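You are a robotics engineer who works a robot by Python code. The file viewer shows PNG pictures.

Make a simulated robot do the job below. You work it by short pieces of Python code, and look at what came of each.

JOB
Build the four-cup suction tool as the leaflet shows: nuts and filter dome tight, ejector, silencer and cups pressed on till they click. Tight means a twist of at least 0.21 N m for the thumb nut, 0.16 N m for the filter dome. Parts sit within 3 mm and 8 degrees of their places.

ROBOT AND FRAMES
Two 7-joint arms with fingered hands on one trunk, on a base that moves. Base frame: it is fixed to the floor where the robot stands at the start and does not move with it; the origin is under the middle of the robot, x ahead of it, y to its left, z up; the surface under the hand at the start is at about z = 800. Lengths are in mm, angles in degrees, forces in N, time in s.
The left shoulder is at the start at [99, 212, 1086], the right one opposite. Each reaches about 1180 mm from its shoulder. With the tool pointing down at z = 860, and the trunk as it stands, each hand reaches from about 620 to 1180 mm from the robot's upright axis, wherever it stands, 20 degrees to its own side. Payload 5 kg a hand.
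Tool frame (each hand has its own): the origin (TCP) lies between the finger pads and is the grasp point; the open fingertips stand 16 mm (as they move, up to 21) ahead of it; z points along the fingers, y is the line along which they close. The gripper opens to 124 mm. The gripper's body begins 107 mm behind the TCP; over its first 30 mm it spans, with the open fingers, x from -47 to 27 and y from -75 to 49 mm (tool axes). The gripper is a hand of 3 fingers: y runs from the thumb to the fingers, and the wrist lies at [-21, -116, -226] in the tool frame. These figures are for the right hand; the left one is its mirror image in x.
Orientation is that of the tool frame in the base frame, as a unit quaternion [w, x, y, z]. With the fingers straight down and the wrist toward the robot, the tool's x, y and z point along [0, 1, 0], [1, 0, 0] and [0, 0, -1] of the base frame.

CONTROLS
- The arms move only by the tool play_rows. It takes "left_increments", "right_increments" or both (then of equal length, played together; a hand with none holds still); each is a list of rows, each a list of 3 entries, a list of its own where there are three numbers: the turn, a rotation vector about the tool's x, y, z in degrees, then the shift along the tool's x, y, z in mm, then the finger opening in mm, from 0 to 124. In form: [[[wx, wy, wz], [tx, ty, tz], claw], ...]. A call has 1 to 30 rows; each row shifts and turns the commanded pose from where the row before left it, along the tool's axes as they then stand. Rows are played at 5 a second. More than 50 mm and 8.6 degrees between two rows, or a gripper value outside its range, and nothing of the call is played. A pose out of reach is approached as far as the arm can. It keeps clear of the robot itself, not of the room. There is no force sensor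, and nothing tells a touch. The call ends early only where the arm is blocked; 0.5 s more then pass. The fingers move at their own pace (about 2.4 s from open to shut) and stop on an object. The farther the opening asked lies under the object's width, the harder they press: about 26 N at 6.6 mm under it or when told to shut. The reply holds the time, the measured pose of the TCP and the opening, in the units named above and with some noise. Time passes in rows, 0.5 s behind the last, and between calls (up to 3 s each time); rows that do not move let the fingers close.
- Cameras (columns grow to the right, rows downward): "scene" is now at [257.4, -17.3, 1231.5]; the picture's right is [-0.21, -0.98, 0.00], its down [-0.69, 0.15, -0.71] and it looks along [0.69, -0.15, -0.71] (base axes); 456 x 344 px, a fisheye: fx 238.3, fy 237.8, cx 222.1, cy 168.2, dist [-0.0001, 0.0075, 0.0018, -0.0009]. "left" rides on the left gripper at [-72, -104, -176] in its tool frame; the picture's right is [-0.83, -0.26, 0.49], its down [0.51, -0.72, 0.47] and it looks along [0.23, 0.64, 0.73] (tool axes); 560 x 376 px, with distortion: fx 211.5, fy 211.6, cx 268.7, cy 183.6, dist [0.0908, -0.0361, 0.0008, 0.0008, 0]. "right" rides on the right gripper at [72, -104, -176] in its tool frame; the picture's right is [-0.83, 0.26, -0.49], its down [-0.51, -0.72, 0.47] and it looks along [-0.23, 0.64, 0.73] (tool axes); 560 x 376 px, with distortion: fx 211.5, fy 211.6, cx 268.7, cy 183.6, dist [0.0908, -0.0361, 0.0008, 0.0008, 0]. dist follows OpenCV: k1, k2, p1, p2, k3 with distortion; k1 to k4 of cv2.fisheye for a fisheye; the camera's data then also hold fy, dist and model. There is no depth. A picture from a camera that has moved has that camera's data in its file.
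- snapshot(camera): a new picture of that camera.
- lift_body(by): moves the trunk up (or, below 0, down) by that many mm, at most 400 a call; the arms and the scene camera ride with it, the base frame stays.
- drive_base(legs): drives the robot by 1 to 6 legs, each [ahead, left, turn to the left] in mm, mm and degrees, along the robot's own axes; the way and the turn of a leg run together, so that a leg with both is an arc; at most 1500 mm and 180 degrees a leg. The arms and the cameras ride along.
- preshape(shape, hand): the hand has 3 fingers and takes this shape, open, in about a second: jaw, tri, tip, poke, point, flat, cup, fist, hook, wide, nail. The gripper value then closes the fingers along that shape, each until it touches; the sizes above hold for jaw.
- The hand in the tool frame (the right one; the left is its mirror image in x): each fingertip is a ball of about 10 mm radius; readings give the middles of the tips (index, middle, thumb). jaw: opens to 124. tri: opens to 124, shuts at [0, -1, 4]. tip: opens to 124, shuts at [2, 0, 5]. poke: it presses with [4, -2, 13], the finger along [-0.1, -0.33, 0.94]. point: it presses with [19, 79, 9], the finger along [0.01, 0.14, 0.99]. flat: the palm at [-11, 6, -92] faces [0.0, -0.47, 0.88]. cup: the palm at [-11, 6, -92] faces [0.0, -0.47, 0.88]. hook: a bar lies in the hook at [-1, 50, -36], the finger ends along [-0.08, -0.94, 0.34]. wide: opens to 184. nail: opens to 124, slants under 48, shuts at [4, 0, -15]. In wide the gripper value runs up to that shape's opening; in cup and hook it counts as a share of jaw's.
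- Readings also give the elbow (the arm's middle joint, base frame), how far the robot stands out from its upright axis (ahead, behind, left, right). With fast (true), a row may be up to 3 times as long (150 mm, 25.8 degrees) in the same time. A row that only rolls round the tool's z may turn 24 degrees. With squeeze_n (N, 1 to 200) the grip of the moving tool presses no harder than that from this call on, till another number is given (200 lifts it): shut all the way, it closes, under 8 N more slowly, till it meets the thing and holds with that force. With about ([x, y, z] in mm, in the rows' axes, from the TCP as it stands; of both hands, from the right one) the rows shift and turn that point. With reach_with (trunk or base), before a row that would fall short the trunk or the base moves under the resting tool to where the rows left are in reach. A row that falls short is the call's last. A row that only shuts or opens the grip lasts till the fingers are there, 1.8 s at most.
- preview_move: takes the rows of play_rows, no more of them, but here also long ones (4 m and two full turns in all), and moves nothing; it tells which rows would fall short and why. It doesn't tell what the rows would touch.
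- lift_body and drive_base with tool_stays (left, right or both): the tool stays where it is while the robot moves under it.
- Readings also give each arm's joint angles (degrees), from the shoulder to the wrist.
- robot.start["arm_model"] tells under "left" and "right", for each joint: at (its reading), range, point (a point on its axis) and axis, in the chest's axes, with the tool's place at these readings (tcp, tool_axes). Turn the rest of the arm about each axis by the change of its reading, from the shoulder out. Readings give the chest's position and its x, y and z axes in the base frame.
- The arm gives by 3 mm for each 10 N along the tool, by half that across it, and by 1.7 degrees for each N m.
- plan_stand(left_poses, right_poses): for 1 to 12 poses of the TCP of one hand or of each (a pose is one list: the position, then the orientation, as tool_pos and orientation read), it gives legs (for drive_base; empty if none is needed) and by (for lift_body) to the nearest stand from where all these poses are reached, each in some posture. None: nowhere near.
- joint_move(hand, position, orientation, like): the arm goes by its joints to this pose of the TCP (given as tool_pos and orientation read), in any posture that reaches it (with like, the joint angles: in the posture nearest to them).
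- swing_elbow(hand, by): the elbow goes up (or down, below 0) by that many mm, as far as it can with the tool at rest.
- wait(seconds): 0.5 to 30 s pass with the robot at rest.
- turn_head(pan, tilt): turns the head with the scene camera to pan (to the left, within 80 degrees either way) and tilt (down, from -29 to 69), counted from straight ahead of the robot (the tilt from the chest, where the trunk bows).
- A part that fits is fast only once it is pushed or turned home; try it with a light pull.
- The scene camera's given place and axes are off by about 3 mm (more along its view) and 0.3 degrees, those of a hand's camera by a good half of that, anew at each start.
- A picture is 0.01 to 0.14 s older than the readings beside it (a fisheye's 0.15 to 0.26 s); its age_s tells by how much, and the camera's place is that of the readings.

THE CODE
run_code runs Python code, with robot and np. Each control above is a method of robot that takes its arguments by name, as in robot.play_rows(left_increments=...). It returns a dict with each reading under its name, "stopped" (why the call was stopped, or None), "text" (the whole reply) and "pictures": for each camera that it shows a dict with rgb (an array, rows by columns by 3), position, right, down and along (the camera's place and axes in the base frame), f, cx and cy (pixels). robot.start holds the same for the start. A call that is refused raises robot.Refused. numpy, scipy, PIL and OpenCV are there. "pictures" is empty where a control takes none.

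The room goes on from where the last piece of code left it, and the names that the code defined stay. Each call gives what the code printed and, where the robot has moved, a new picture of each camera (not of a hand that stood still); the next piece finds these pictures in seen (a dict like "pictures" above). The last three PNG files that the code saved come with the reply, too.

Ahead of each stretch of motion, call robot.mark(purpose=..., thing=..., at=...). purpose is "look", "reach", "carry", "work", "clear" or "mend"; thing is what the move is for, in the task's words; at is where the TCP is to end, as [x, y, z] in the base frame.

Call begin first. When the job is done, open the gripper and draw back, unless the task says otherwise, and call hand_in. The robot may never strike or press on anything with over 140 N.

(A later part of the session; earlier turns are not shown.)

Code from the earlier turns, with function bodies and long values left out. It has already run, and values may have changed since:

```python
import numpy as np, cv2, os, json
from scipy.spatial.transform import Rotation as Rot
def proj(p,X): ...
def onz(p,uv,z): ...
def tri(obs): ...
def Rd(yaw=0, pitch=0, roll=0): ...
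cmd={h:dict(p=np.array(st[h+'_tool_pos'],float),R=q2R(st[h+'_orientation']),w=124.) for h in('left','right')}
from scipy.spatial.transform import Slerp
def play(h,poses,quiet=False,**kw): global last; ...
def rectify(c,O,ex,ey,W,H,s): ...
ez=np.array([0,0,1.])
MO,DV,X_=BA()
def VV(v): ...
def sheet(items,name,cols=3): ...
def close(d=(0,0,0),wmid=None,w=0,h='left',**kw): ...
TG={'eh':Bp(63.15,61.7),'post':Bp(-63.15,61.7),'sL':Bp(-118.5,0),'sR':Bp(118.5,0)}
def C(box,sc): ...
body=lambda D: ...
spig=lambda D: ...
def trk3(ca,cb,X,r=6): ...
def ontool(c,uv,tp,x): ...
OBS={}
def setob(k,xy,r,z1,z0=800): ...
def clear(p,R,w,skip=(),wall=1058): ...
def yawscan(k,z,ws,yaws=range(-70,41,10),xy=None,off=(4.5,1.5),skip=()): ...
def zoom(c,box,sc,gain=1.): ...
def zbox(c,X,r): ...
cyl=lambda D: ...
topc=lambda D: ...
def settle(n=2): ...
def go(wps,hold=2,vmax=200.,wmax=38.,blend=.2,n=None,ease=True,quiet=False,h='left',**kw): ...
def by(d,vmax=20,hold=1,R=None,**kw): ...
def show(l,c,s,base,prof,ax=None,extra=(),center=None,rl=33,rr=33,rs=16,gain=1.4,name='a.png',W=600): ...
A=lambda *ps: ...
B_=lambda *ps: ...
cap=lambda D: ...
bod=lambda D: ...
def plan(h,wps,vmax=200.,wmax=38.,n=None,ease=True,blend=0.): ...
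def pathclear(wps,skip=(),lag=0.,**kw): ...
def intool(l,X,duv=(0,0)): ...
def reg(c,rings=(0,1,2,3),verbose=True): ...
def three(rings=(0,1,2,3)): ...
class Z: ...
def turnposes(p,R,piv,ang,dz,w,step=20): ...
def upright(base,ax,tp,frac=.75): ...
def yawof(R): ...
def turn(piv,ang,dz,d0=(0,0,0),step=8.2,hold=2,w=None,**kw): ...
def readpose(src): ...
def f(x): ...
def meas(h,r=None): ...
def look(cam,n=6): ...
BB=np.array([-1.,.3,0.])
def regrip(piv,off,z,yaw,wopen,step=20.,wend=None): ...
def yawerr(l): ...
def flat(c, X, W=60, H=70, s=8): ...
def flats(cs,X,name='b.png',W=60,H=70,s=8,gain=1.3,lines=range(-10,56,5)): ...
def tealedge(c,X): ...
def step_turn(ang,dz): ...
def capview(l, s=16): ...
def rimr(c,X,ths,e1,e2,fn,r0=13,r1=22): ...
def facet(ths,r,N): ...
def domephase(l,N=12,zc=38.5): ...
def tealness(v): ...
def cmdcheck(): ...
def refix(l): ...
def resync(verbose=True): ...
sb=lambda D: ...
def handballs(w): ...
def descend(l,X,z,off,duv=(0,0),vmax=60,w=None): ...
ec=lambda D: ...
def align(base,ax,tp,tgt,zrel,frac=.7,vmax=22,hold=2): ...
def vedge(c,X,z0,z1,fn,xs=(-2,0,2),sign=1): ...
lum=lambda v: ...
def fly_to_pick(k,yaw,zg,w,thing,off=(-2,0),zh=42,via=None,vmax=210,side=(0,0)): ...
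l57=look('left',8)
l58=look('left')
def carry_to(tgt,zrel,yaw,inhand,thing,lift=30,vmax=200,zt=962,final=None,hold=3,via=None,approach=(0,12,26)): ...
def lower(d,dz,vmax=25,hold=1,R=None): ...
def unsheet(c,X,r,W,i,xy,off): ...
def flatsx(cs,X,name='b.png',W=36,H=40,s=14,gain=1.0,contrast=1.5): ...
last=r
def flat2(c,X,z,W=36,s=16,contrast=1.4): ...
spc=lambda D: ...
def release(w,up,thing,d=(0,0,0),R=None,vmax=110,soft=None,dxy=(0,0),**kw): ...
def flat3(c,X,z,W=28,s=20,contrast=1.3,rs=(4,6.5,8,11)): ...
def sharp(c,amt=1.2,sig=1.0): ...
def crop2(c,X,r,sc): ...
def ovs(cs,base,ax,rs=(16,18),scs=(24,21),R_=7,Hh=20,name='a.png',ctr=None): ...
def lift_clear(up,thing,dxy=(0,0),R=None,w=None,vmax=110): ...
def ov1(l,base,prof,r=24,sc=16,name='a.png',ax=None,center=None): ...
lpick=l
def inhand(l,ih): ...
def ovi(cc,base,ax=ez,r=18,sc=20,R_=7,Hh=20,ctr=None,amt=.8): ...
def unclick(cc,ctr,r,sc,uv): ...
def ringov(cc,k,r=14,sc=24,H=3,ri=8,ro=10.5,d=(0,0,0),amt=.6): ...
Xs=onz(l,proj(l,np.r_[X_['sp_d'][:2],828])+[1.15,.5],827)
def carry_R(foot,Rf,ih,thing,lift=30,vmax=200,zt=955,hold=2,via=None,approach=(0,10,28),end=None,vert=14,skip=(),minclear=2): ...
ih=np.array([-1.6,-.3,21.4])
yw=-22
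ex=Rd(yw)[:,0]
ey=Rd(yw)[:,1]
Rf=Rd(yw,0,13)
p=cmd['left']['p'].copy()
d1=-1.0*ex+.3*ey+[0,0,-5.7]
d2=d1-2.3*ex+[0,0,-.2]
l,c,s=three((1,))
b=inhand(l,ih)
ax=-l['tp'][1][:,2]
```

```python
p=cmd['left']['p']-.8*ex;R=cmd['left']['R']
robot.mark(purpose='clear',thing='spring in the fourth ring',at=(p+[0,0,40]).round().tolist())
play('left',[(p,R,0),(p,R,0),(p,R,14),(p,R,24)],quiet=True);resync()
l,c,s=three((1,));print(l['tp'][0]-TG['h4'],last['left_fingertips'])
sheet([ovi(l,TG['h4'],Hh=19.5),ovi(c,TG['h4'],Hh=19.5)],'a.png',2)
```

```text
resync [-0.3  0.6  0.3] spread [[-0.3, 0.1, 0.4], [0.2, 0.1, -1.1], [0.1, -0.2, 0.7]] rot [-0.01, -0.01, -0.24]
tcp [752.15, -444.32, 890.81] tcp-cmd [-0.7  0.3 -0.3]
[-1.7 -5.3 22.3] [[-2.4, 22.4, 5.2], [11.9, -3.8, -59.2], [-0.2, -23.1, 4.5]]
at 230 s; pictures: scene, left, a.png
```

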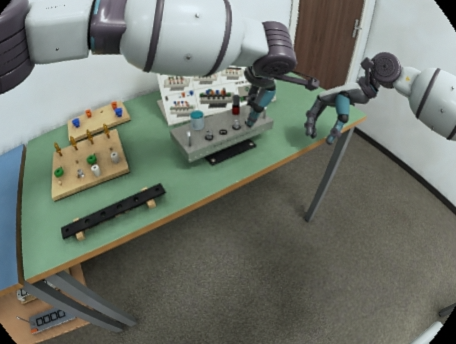

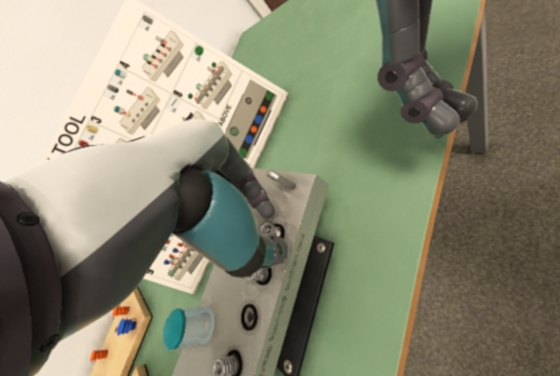

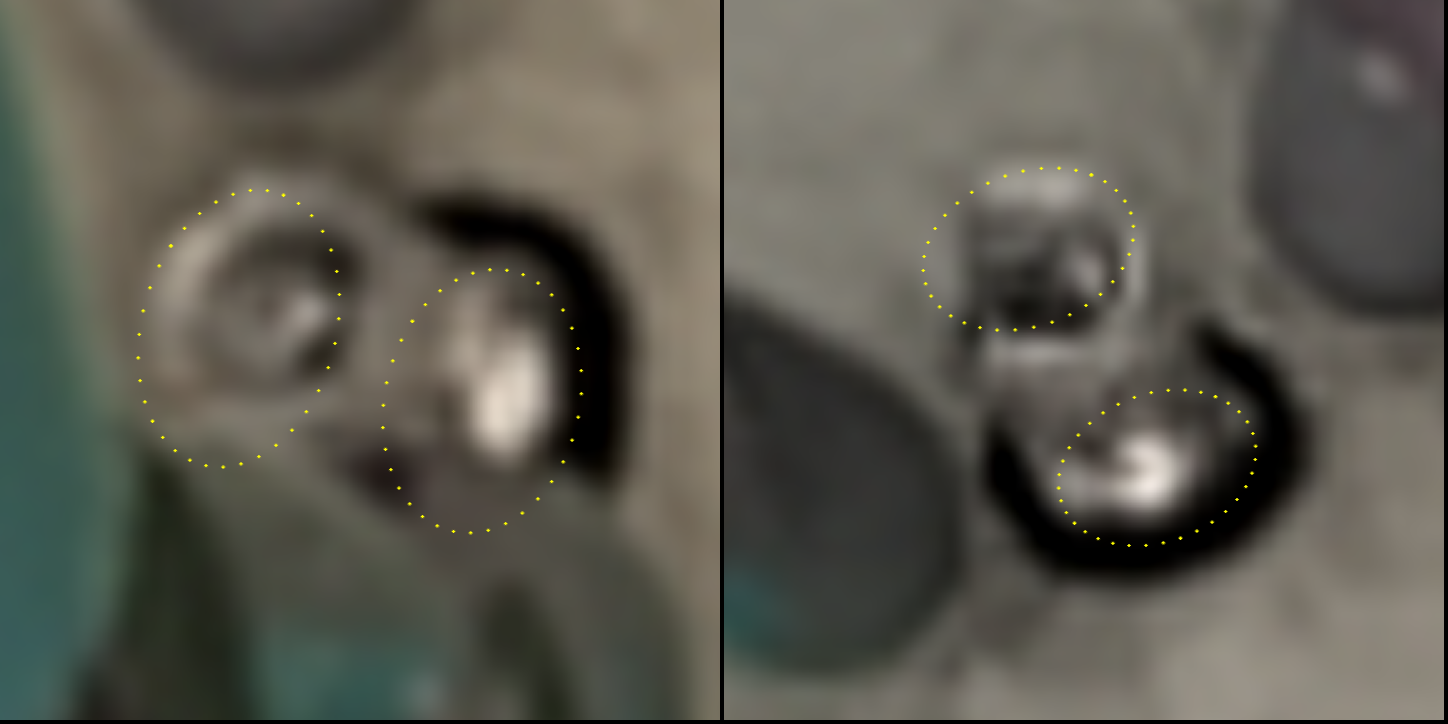

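```python
l=reg(look('left',24),(1,),False);c=reg(look('right',24),(1,),False)
ctr=TG['h4']+[0,0,9.75]
T_,e=tri([(l,unclick(l,ctr,18,20,(275,297))),(c,unclick(c,ctr,18,20,(1048-724,268)))]);print(T_-TG['h4'],e)
u=(T_-TG['h4'])*[1,1,0];u/=np.linalg.norm(u);ax=u*np.sin(np.radians(13))+ez*np.cos(np.radians(13));b0=T_-19.5*ax;print(b0-TG['h4'])
sheet([ovi(l,b0,ax,ctr=ctr,Hh=19.5),ovi(c,b0,ax,ctr=ctr,Hh=19.5)],'a.png',2)
print(l['tp'][1].T@(T_-l['tp'][0]))
```

```text
[-1.1 -2.7 19.8] [0.11, 0.09]
[0.6 1.3 0.8]
[ 1.9 -0.5  3. ]
at 230 s; pictures: a.png
```

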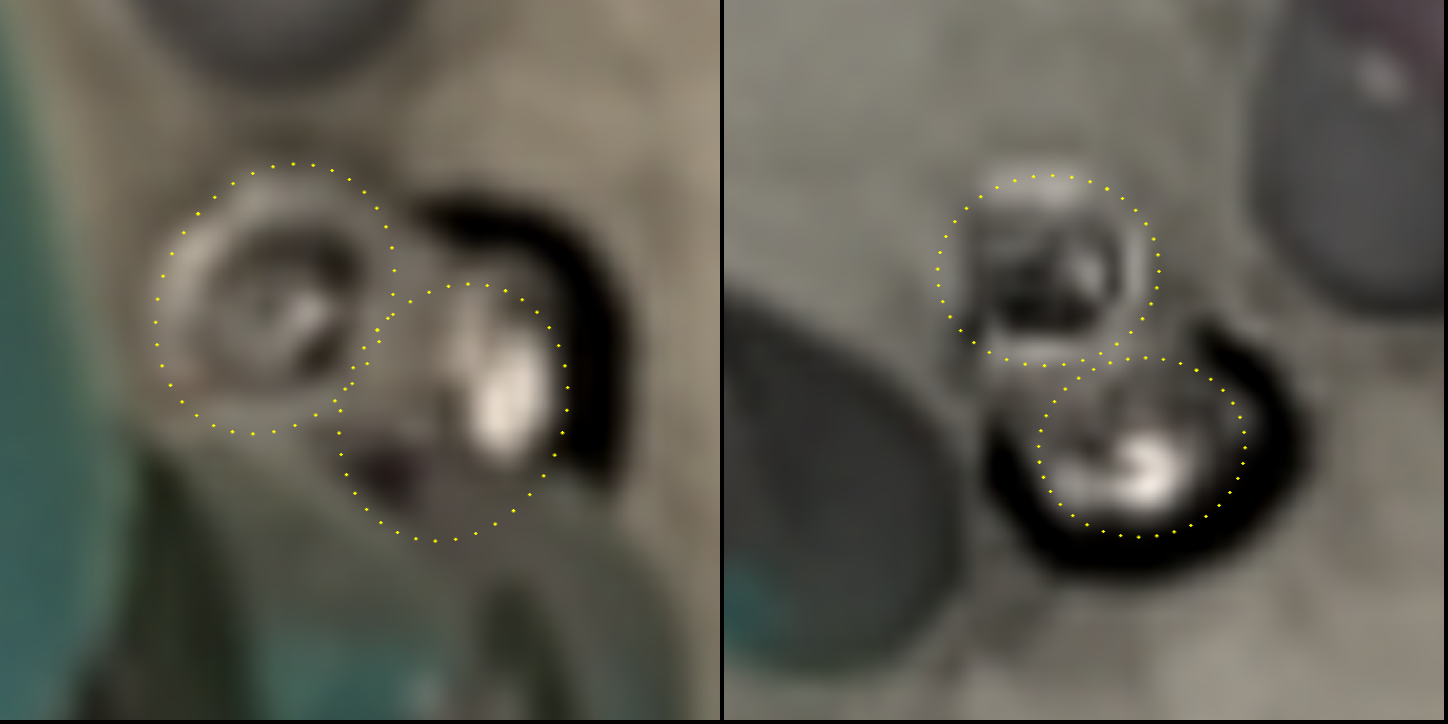

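```python
robot.mark(purpose='mend',thing='spring in the fourth ring',at=(TG['h4']+[1,1,21]).round().tolist())
R=cmd['left']['R']
close(d=R@np.array([2.7,0,.3]),wmid=19,squeeze_n=8)
l,c,s=three((1,));print(l['tp'][0]-TG['h4'],l['tp'][1].T@(T_-l['tp'][0]))
sheet([ovi(l,b0,ax,ctr=ctr,Hh=19.5),ovi(c,b0,ax,ctr=ctr,Hh=19.5)],'a.png',2)
```

```text
t=231.9 closed pos [ 753.5 -441.9  892. ] bias [-0.3  0.2  0.6] w 10.4 tips [[-2.8, 12.9, 5.4], [12.9, -3.6, -62.0], [0.3, -15.6, 2.6]] None
tcp [753.72, -442.08, 892.08] tcp-cmd [-0.1  0.   0.6]
[-0.1 -3.  23.6] [-1.  -1.1  3.7]
at 232 s; pictures: scene, left, a.png
```

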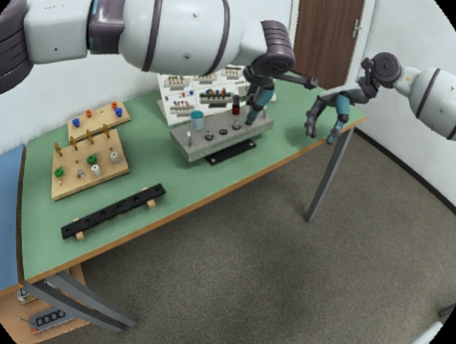

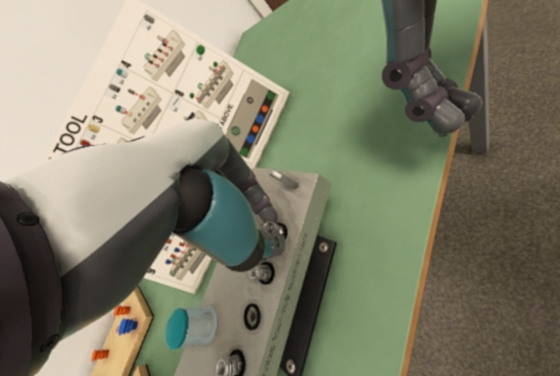

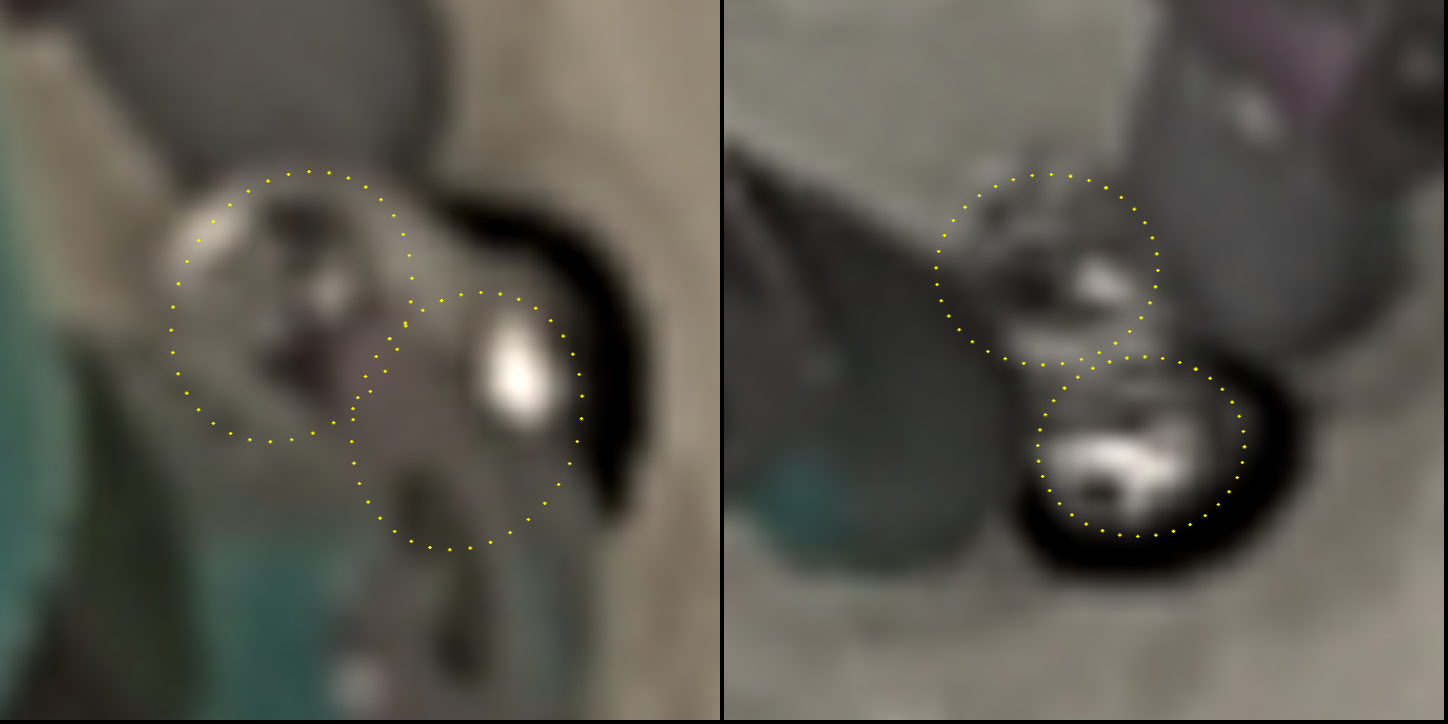

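```python
ih=np.array([-.7,-.5,22.4]);p=cmd['left']['p'].copy();R1=Rd(yw)
pf=TG['h4']-.3*ex-R1@ih+[0,0,-.6]-np.array([-.2,.2,0])
go([(p-2.2*ex+[0,0,.8],None,None,6),(pf,R1,None,8)],blend=.02,hold=1,wmax=16)
l,c,s=three((1,));b=inhand(l,ih);print(b-TG['h4'],(b-TG['h4'])@Rd(yw))
sheet([ovi(l,TG['h4'],Hh=19.5),ovi(c,TG['h4'],Hh=19.5)],'a.png',2)
```

```text
t=234.1 rows 10 pos [ 754.5 -440.6  891.3] read-cmd [-0.1 -1.5  1. ] rot [-0.06, 0.1, -0.27] w 9.0 None J [140, 12, -104, 95, 68, -61, 70]
tcp [754.17, -438.76, 890.83] tcp-cmd [-0.5  0.3  0.5]
[-0.4 -0.1 -0.1] [-0.3 -0.3  0.1]
at 234 s; pictures: scene, left, a.png
```

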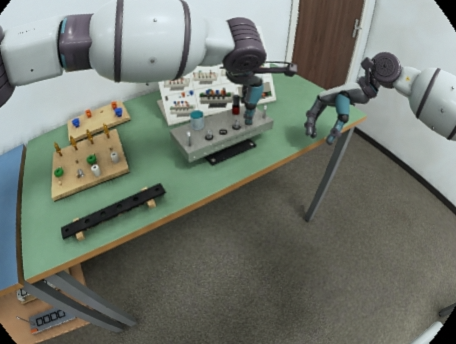

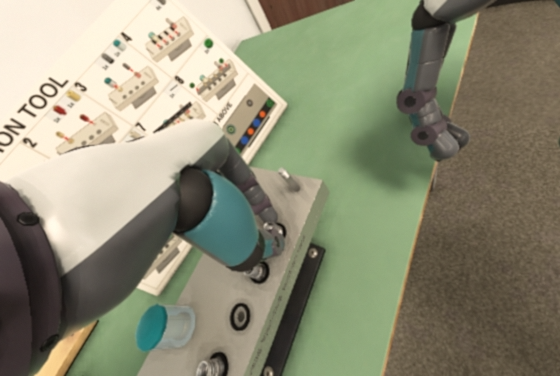

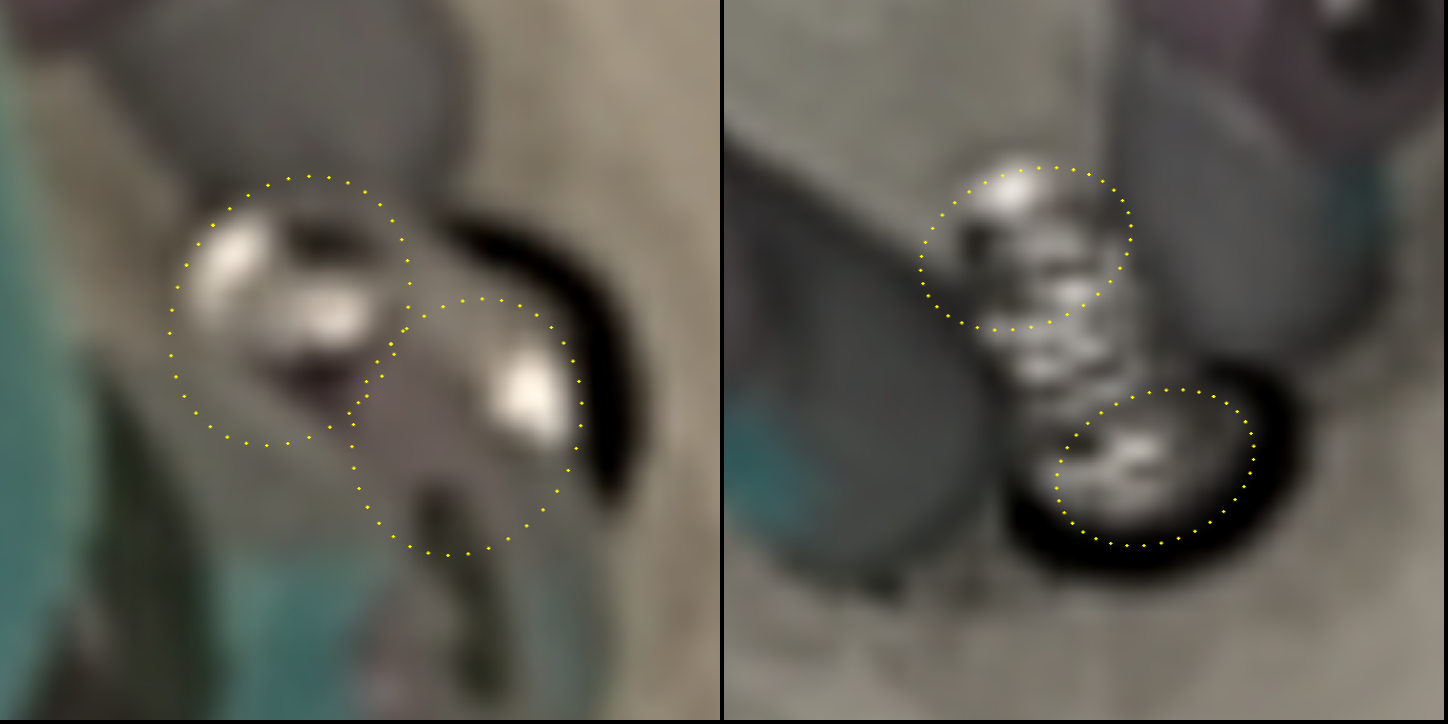

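```python
release(24,40,'spring in the fourth ring',soft=[14],dxy=(0,3))
l,c,s=three((1,))
sheet([ovi(l,TG['h4'],Hh=19.5),ovi(c,TG['h4'],Hh=19.5)],'a.png',2)
setob('h4',TG['h4'],7.5,889)
for y in(-10,-5,0,5,10,15):
    Rf=Rd(y,0,-13);print(y,clear(TG['h2']+[0,0,2]-Rf@ih,Rf,14),clear(TG['h2']-Rd(y)@ih,Rd(y),24))
```

```text
released t 236.9 [ 754.1 -437.   930.5] 22.0 None
tcp [754.35, -436.49, 929.98] tcp-cmd [-0.3 -0.3 -0.7]
-10 (12.3, 'h1') (17.4, 'h1')
-5 (13.9, 'h1') (19.3, 'h1')
0 (14.7, 'domeB') (21.2, 'h1')
5 (13.7, 'domeB') (23.0, 'h1')
10 (13.1, 'domeB') (22.9, 'domeB')
15 (12.1, 'domeB') (20.8, 'domeB')
at 237 s; pictures: scene, left, a.png
```

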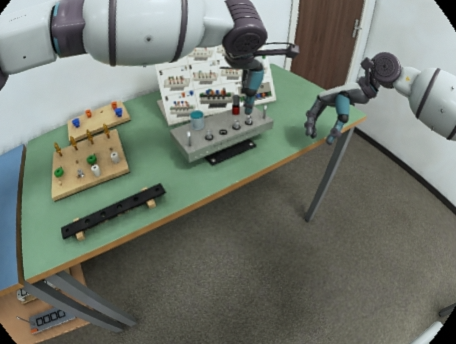

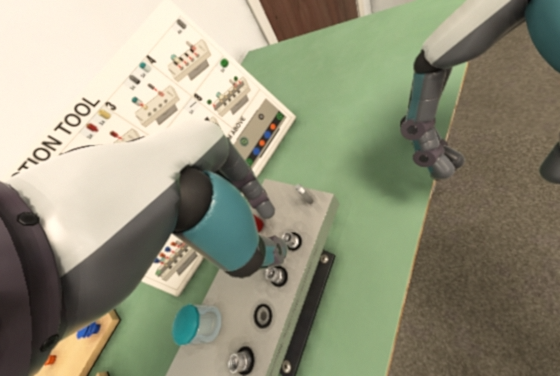

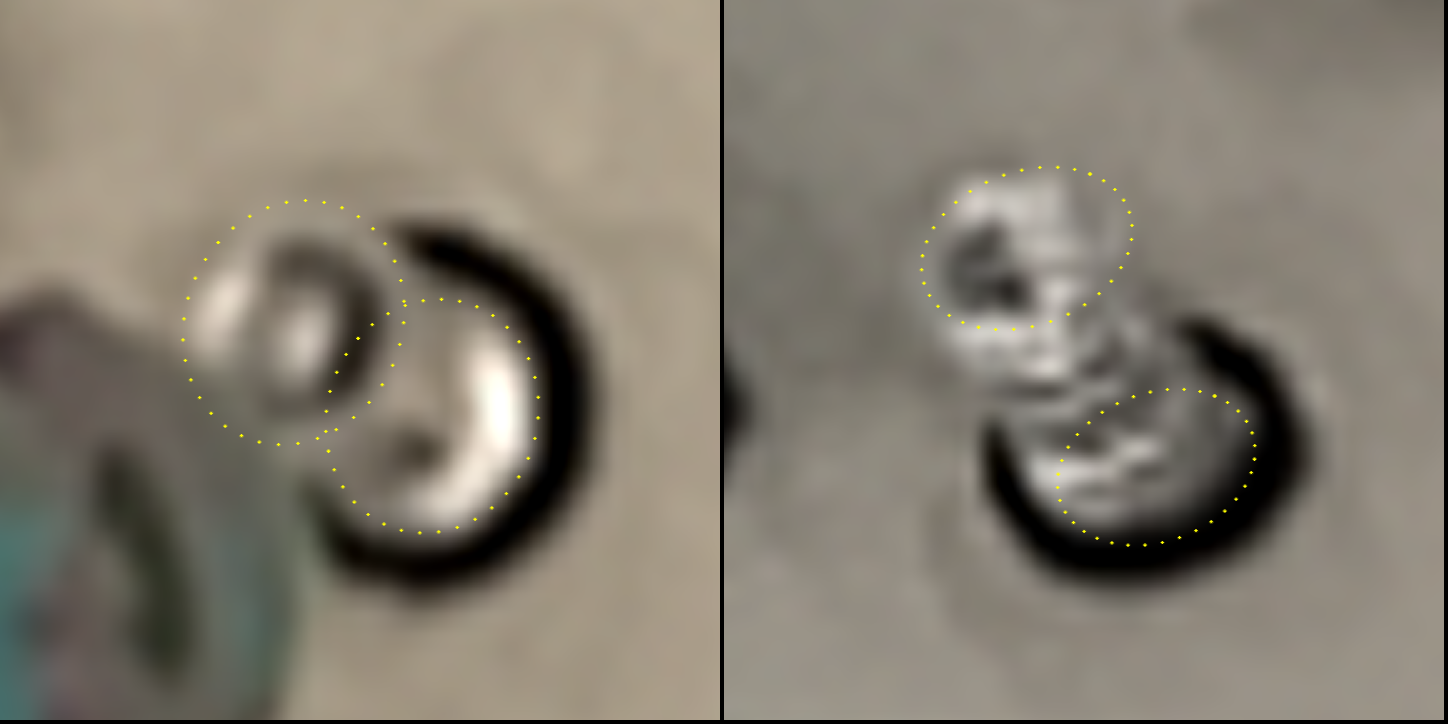

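```python
yawscan('sp_c',839,(24,),yaws=range(0,41,5),off=(-1,0))
fly_to_pick('sp_c',22,839.8,25,'spring',off=(-1,-.5),via=(720,-170,955))
l=look('left')
print(l['tp'][0],intool(l,np.r_[X_['sp_c'][:2],838]))
ov1(l,np.r_[X_['sp_c'][:2],818],[(7,0),(7,19.5)])
```

```text
sp_c [(0, 5.0, 'nutR'), (5, 6.7, 'pg_c'), (10, 7.6, 'pg_c'), (15, 8.5, 'pg_c'), (20, 9.4, 'pg_c'), (25, 10.3, 'pg_c'), (30, 11.1, 'pg_c'), (35, 10.2, 'pg_c'), (40, 9.3, 'pg_c')]
path clearance (12.9, 'ejB', [750.0, -399.0, 934.0])
t=240.5 rows 17 pos [696.6  36.2 880.8] read-cmd [-0.   0.1 -0.7] rot [0.09, -0.06, -0.24] w 22.8 None J [147, 60, -113, 123, 59, -78, 89]
[695.8  37.  881. ] [-1.4 -0.8 43. ]
at 241 s; pictures: scene, left, a.png
```

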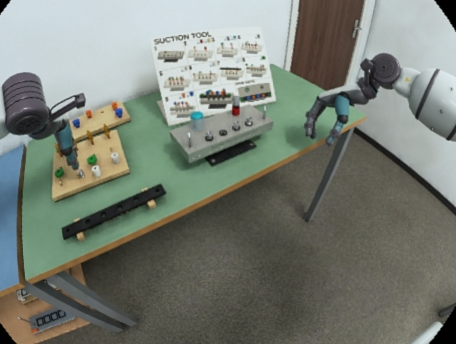

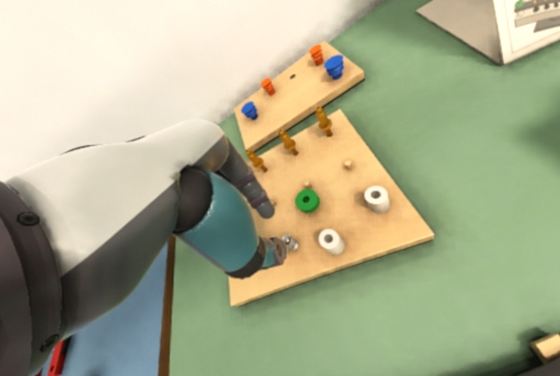

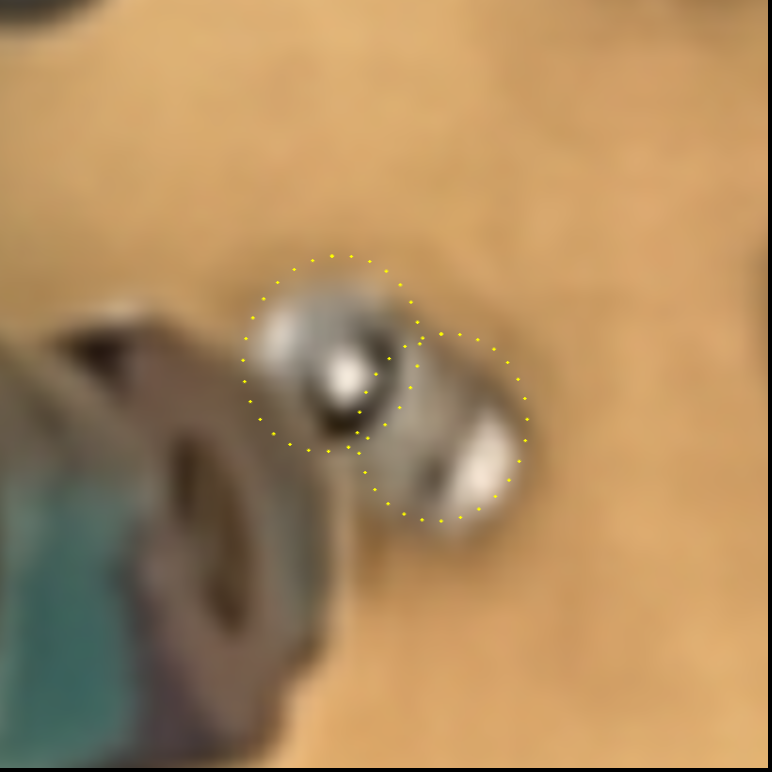

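```python
Xs=onz(l,proj(l,np.r_[X_['sp_c'][:2],828])+[.3,1.1],828);print(Xs)
descend(l,Xs,839.8,(-1,-.5),w=23)
l=look('left');print(l['tp'][0],intool(l,Xs))
ov1(l,np.r_[Xs[:2],818],[(7,0),(7,19.5)])
```

```text
[694.2  35.1 828. ]
part in tool [-1.3 -2.2 53. ] shift [-1.5 -0.9  0. ] -41.2
t=242.2 rows 7 pos [696.5  36.  839. ] read-cmd [ 1.4  0.8 -1.3] rot [0.0, 0.0, -0.24] w 21.9 None J [145, 59, -116, 123, 55, -75, 92]
[696.8  36.8 839.5] [-0.6 -3.  11.5]
at 242 s; pictures: scene, left, a.png
```

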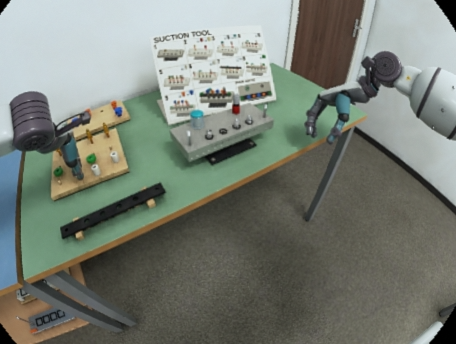

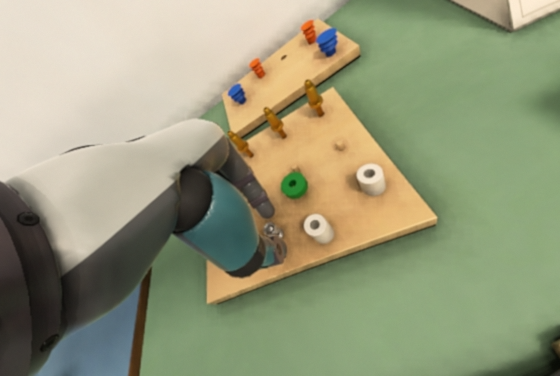

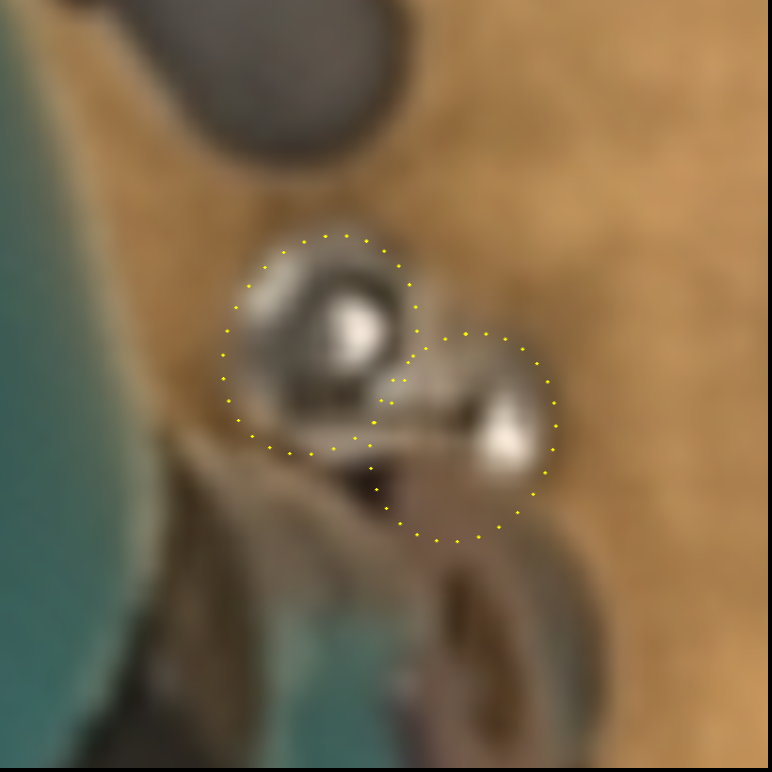

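```python
R=cmd['left']['R']
close(d=R@np.array([0,-2.1,0]),wmid=21,squeeze_n=9)
l=look('left');print(l['tp'][0],intool(l,Xs))
ov1(l,np.r_[Xs[:2],818],[(7,0),(7,19.5)])
```

```text
t=243.4 closed pos [695.2  34.8 839.9] bias [ 2.   0.4 -0.4] w 10.8 tips [[-2.9, 13.3, 4.8], [12.5, -3.5, -58.8], [-0.1, -16.5, 3.3]] None
[694.4  35.8 840. ] [-0.5 -0.5 12. ]
at 243 s; pictures: scene, left, a.png
```

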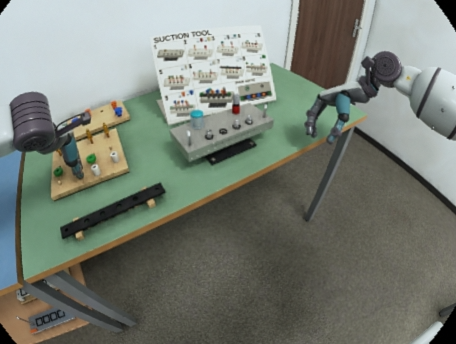

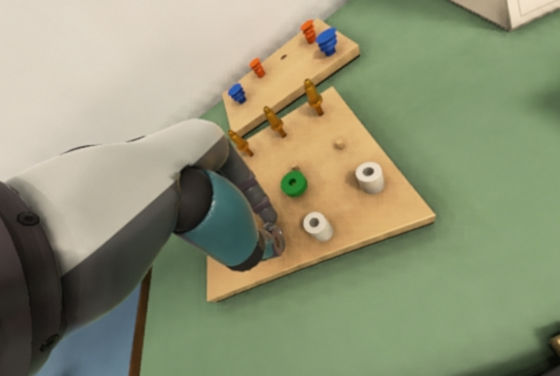

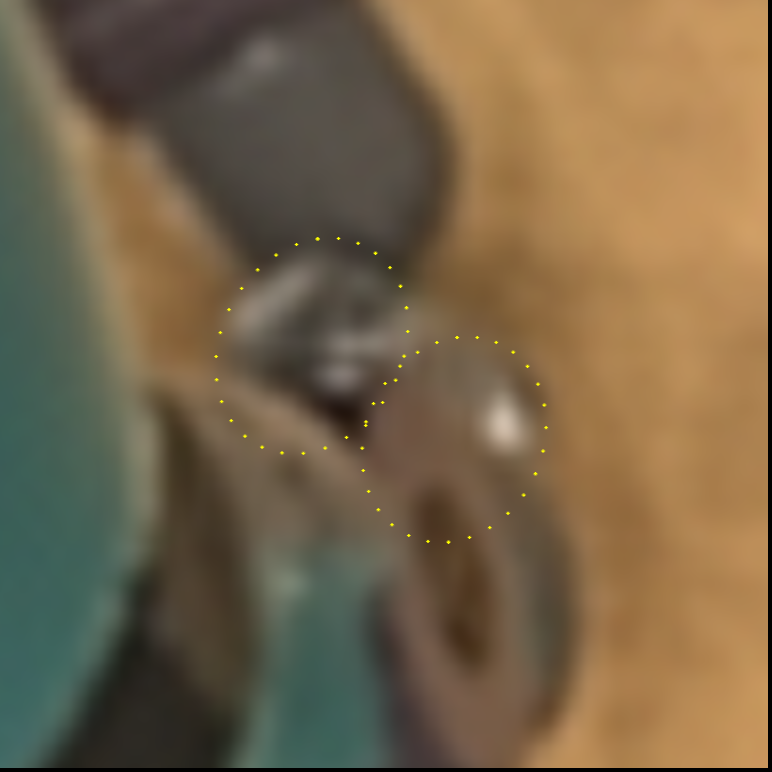

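```python
del OBS['sp_c']
ih=np.array([-1.4,-.5,22.]);yw=-4;ex=Rd(yw)[:,0];ey=Rd(yw)[:,1]
Rf=Rd(yw,0,-13)
carry_R(TG['h2']-1.3*ex+[0,0,7],Rf,ih,'spring',via=(700,-170,960),zt=968,approach=(-10,6,34))
l,c,s=three(());b=inhand(l,ih);ax=-l['tp'][1][:,2];print(b-TG['h2'],(b-TG['h2'])@Rd(yw))
sheet([ovi(l,b,ax,Hh=19.5),ovi(c,b,ax,Hh=19.5)],'a.png',2)
```

```text
path clearance (7.1, 'pg_c', [693.0, 34.0, 844.0])
t=247.6 rows 20 pos [ 724.  -356.6  896.7] read-cmd [-1.8 -0.9  0.1] rot [0.0, 0.17, -0.26] w 11.2 None J [140, 25, -104, 109, 62, -63, 94]
tcp [724.0, -355.14, 895.84] tcp-cmd [-1.8  0.6 -0.8]
[-1.  -1.   6.2] [-1.1 -0.9 -6.2]
at 248 s; pictures: scene, left, a.png
```

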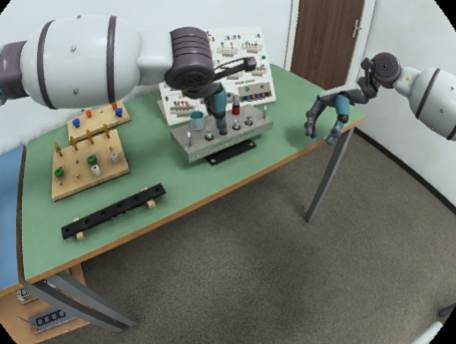

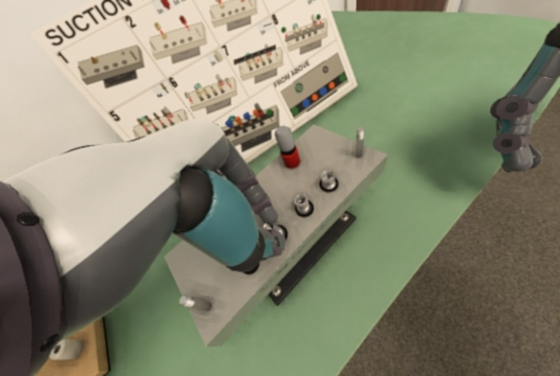

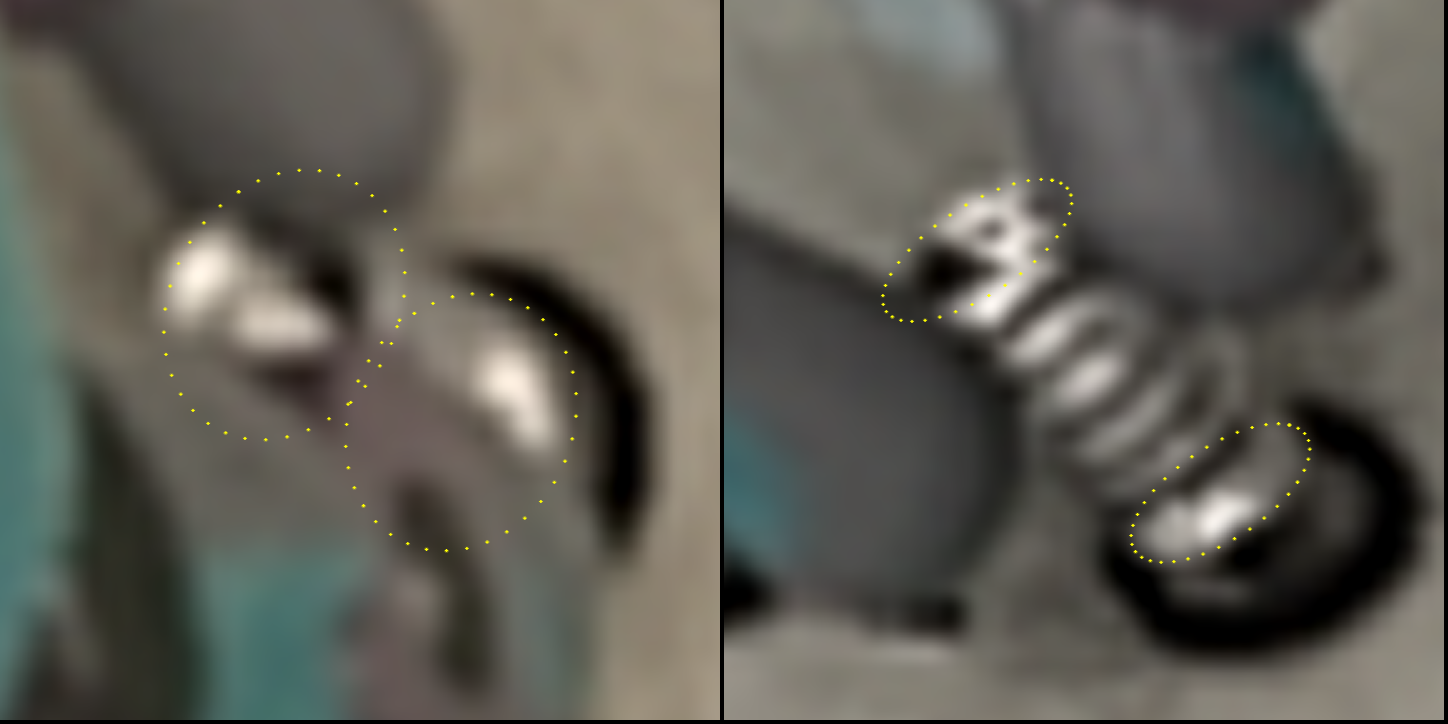

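```python
p=cmd['left']['p'].copy();R1=Rd(yw);bb=l['tp'][0]-p
d1=.9*ey+[0,0,-4.0];d2=d1+2.7*ex+[0,0,-.1]
pf=TG['h2']+.3*ex-R1@ih+[0,0,-.6]-bb*[1,1,.3]
go([(p+d1,None,None,12),(p+d2,None,None,6),(pf,R1,None,8)],blend=.02,hold=1,wmax=16)
l,c,s=three(());b=inhand(l,ih);print(b-TG['h2'],(b-TG['h2'])@Rd(yw))
sheet([ovi(l,TG['h2'],Hh=19.5),ovi(c,TG['h2'],Hh=19.5)],'a.png',2)
```

```text
t=250.0 rows 12 pos [ 725.1 -359.   891.3] read-cmd [-1.2  0.3  1.2] rot [0.17, 0.32, -0.3] w 11.7 None J [144, 18, -106, 106, 65, -72, 90]
tcp [725.35, -359.31, 891.24] tcp-cmd [-0.9 -0.1  1.1]
[ 0.7 -0.3  0.7] [-0.2  0.7 -0.7]
at 250 s; pictures: scene, left, a.png
```

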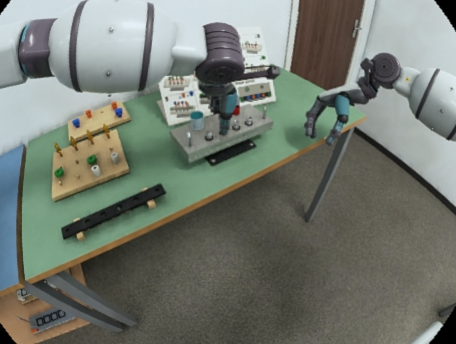

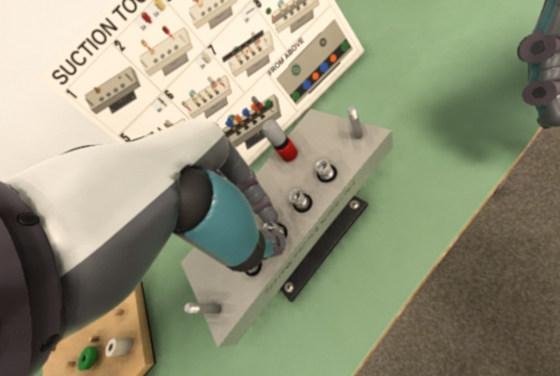

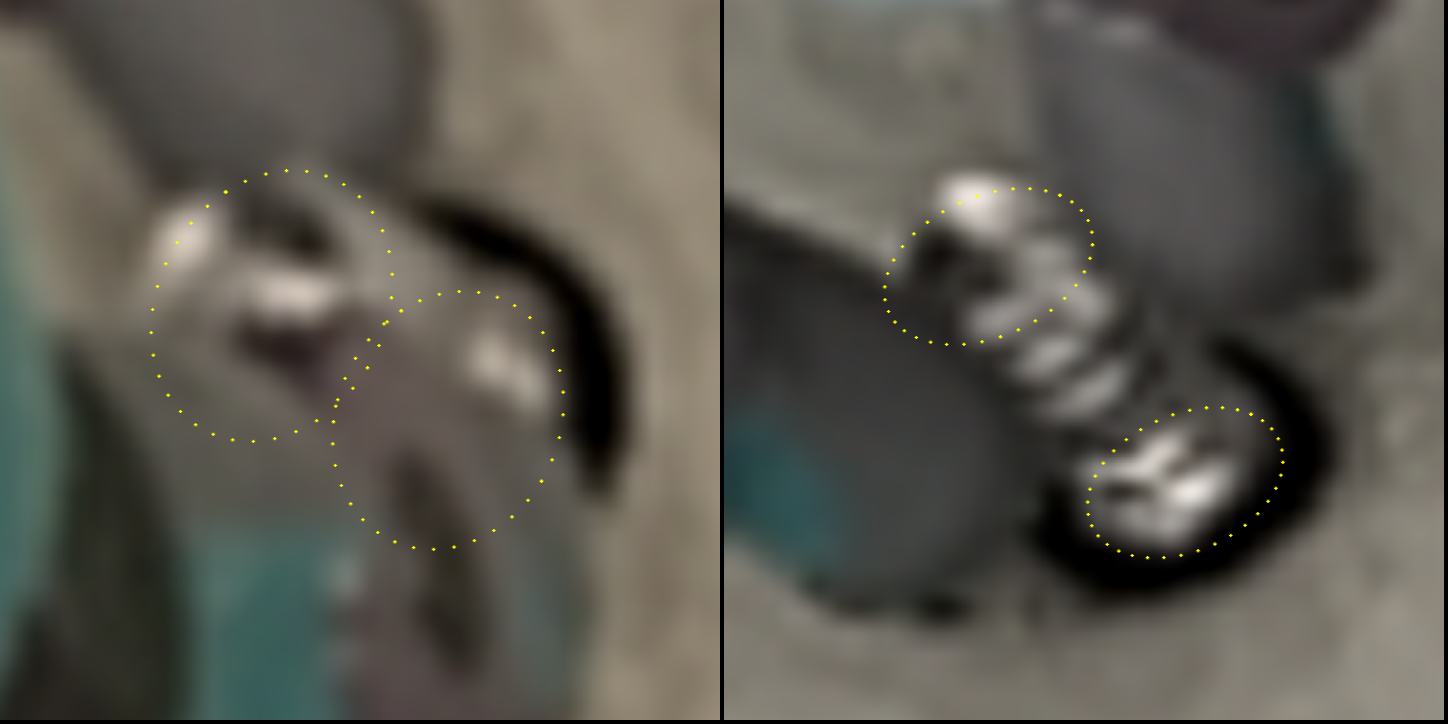

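```python
p=cmd['left']['p']+[0,0,.5];R=cmd['left']['R']
robot.mark(purpose='clear',thing='spring in the second ring',at=(p+[0,0,40]).round().tolist())
play('left',[(p,R,14),(p,R,24)],quiet=True);resync()
l,c,s=three(());print(l['tp'][0]-TG['h2'],last['left_fingertips'])
sheet([ovi(l,TG['h2'],Hh=19.5),ovi(c,TG['h2'],Hh=19.5)],'a.png',2)
```

```text
resync [-0.1 -0.1 -0.4] spread [[0.4, 0.2, 0.0], [-0.1, -0.3, -1.0], [-0.3, 0.1, 1.0]] rot [0.25, 0.23, -0.3]
tcp [726.68, -359.18, 890.67] tcp-cmd [0.5 0.1 0.4]
[ 2.8  1.2 22.2] [[-2.4, 20.8, 4.6], [12.2, -3.6, -59.4], [0.0, -22.6, 3.6]]
at 252 s; pictures: scene, left, a.png
```

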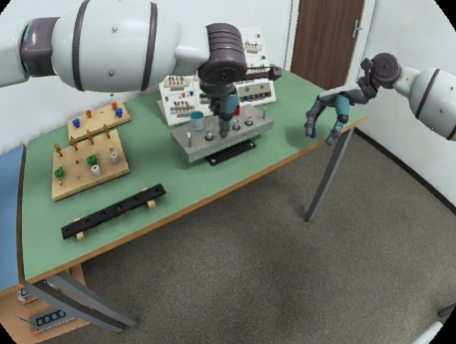

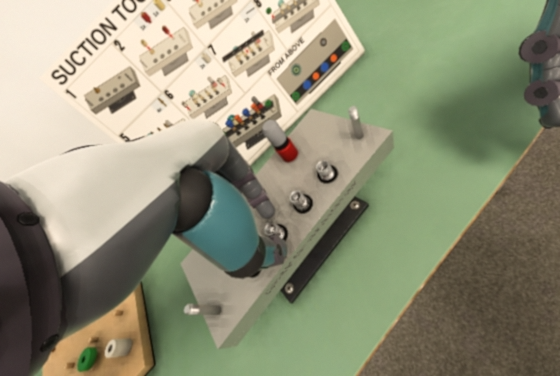

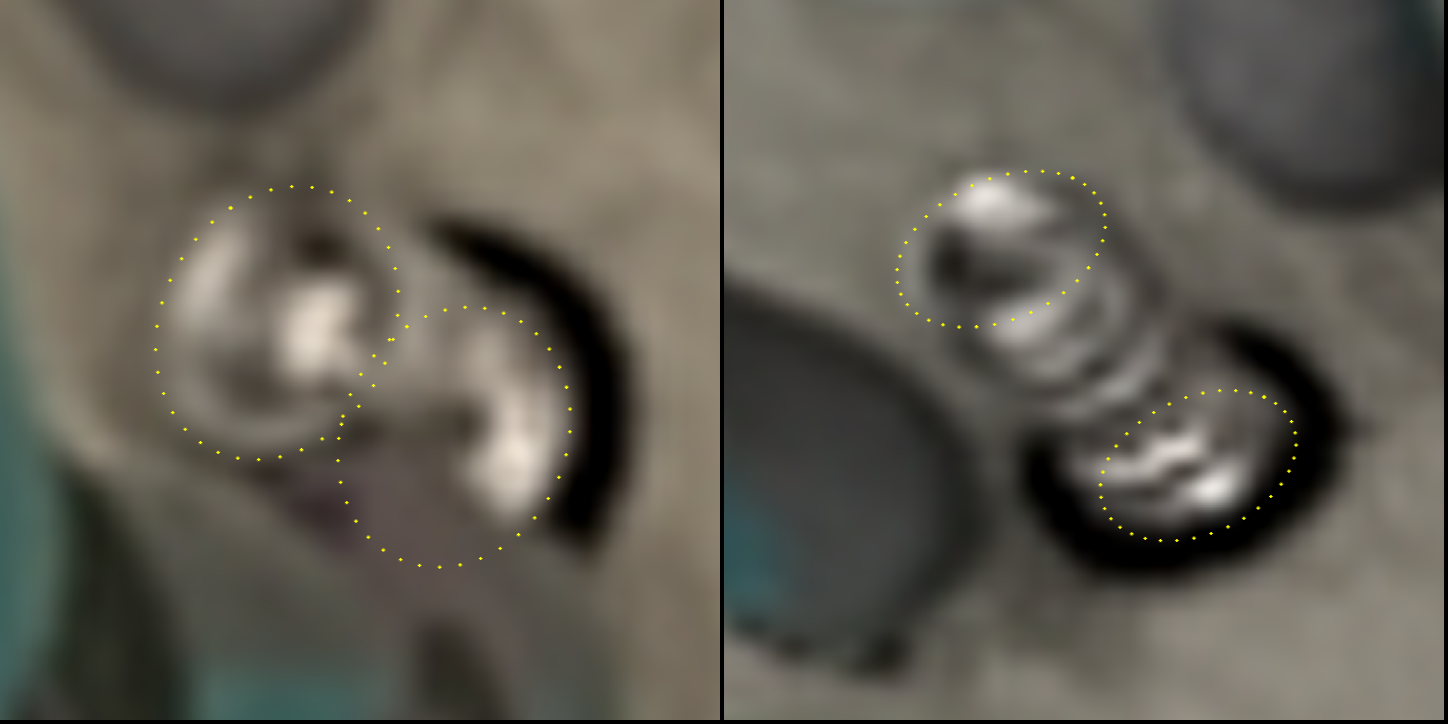

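```python
setob('h2',TG['h2'],7.5,889)
def flatv(c,X,W=36,H=70,s=10,z0=-8,gain=1.2,step=5):
    d=np.array(X)-c['position'];d[2]=0;d/=np.linalg.norm(d);e=np.array([d[1],-d[0],0])
    a=rectify(c,np.array(X)-e*W/2+ez*(H+z0),e,-ez,W,H,s);a=np.clip(255*(a/255.)**(1/gain),0,255).astype(np.uint8).copy()
    for zz in range(int(np.ceil(z0/step))*step,H+z0,step):
        y=int((H+z0-zz)*s);cv2.line(a,(0,y),(10,y),(255,255,255),1);cv2.putText(a,str(zz),(12,y+4),0,.4,(255,255,255),1)
        for x in(-10,-5,0,5,10): cv2.circle(a,(int((W/2+x)*s),y),1,(0,255,255),-1)
    return a
ims=[]
for cc,k in((l58,'pl4'),(l57,'pl4'),(lpick,'pl1'),(l,'pl4')):
    X=np.r_[X_[k][:2],818.];d=X-cc['position'];print(k,np.round(d),'elev',np.degrees(np.arctan2(-d[2]-25,np.hypot(*d[:2]))).round())
    ims.append(flatv(sharp(cc,.6),X))
sheet(ims,'a.png',4)
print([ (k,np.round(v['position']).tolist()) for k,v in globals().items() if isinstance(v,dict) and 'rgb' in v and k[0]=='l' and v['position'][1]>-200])
```

```text
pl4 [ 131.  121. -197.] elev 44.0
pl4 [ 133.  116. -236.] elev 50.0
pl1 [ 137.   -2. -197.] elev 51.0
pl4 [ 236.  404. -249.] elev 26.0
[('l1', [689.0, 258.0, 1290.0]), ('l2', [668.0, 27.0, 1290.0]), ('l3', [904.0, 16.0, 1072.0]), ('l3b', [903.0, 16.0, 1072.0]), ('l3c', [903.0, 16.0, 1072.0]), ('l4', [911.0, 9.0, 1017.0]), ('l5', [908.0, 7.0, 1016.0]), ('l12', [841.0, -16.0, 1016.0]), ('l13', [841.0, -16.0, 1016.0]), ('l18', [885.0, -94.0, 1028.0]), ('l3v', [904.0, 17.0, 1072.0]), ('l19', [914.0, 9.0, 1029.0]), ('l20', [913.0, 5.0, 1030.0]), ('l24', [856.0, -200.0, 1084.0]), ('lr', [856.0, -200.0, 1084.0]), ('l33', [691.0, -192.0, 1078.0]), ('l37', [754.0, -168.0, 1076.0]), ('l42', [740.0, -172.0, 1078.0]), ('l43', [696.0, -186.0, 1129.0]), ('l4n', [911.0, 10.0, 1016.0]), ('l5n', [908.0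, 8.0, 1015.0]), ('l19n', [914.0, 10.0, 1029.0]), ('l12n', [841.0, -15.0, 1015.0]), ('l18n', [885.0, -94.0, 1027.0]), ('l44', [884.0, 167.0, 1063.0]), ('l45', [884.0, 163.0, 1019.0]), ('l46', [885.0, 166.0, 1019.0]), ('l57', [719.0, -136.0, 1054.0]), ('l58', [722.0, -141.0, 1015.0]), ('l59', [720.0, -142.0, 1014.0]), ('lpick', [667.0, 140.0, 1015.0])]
at 252 s; pictures: a.png
```

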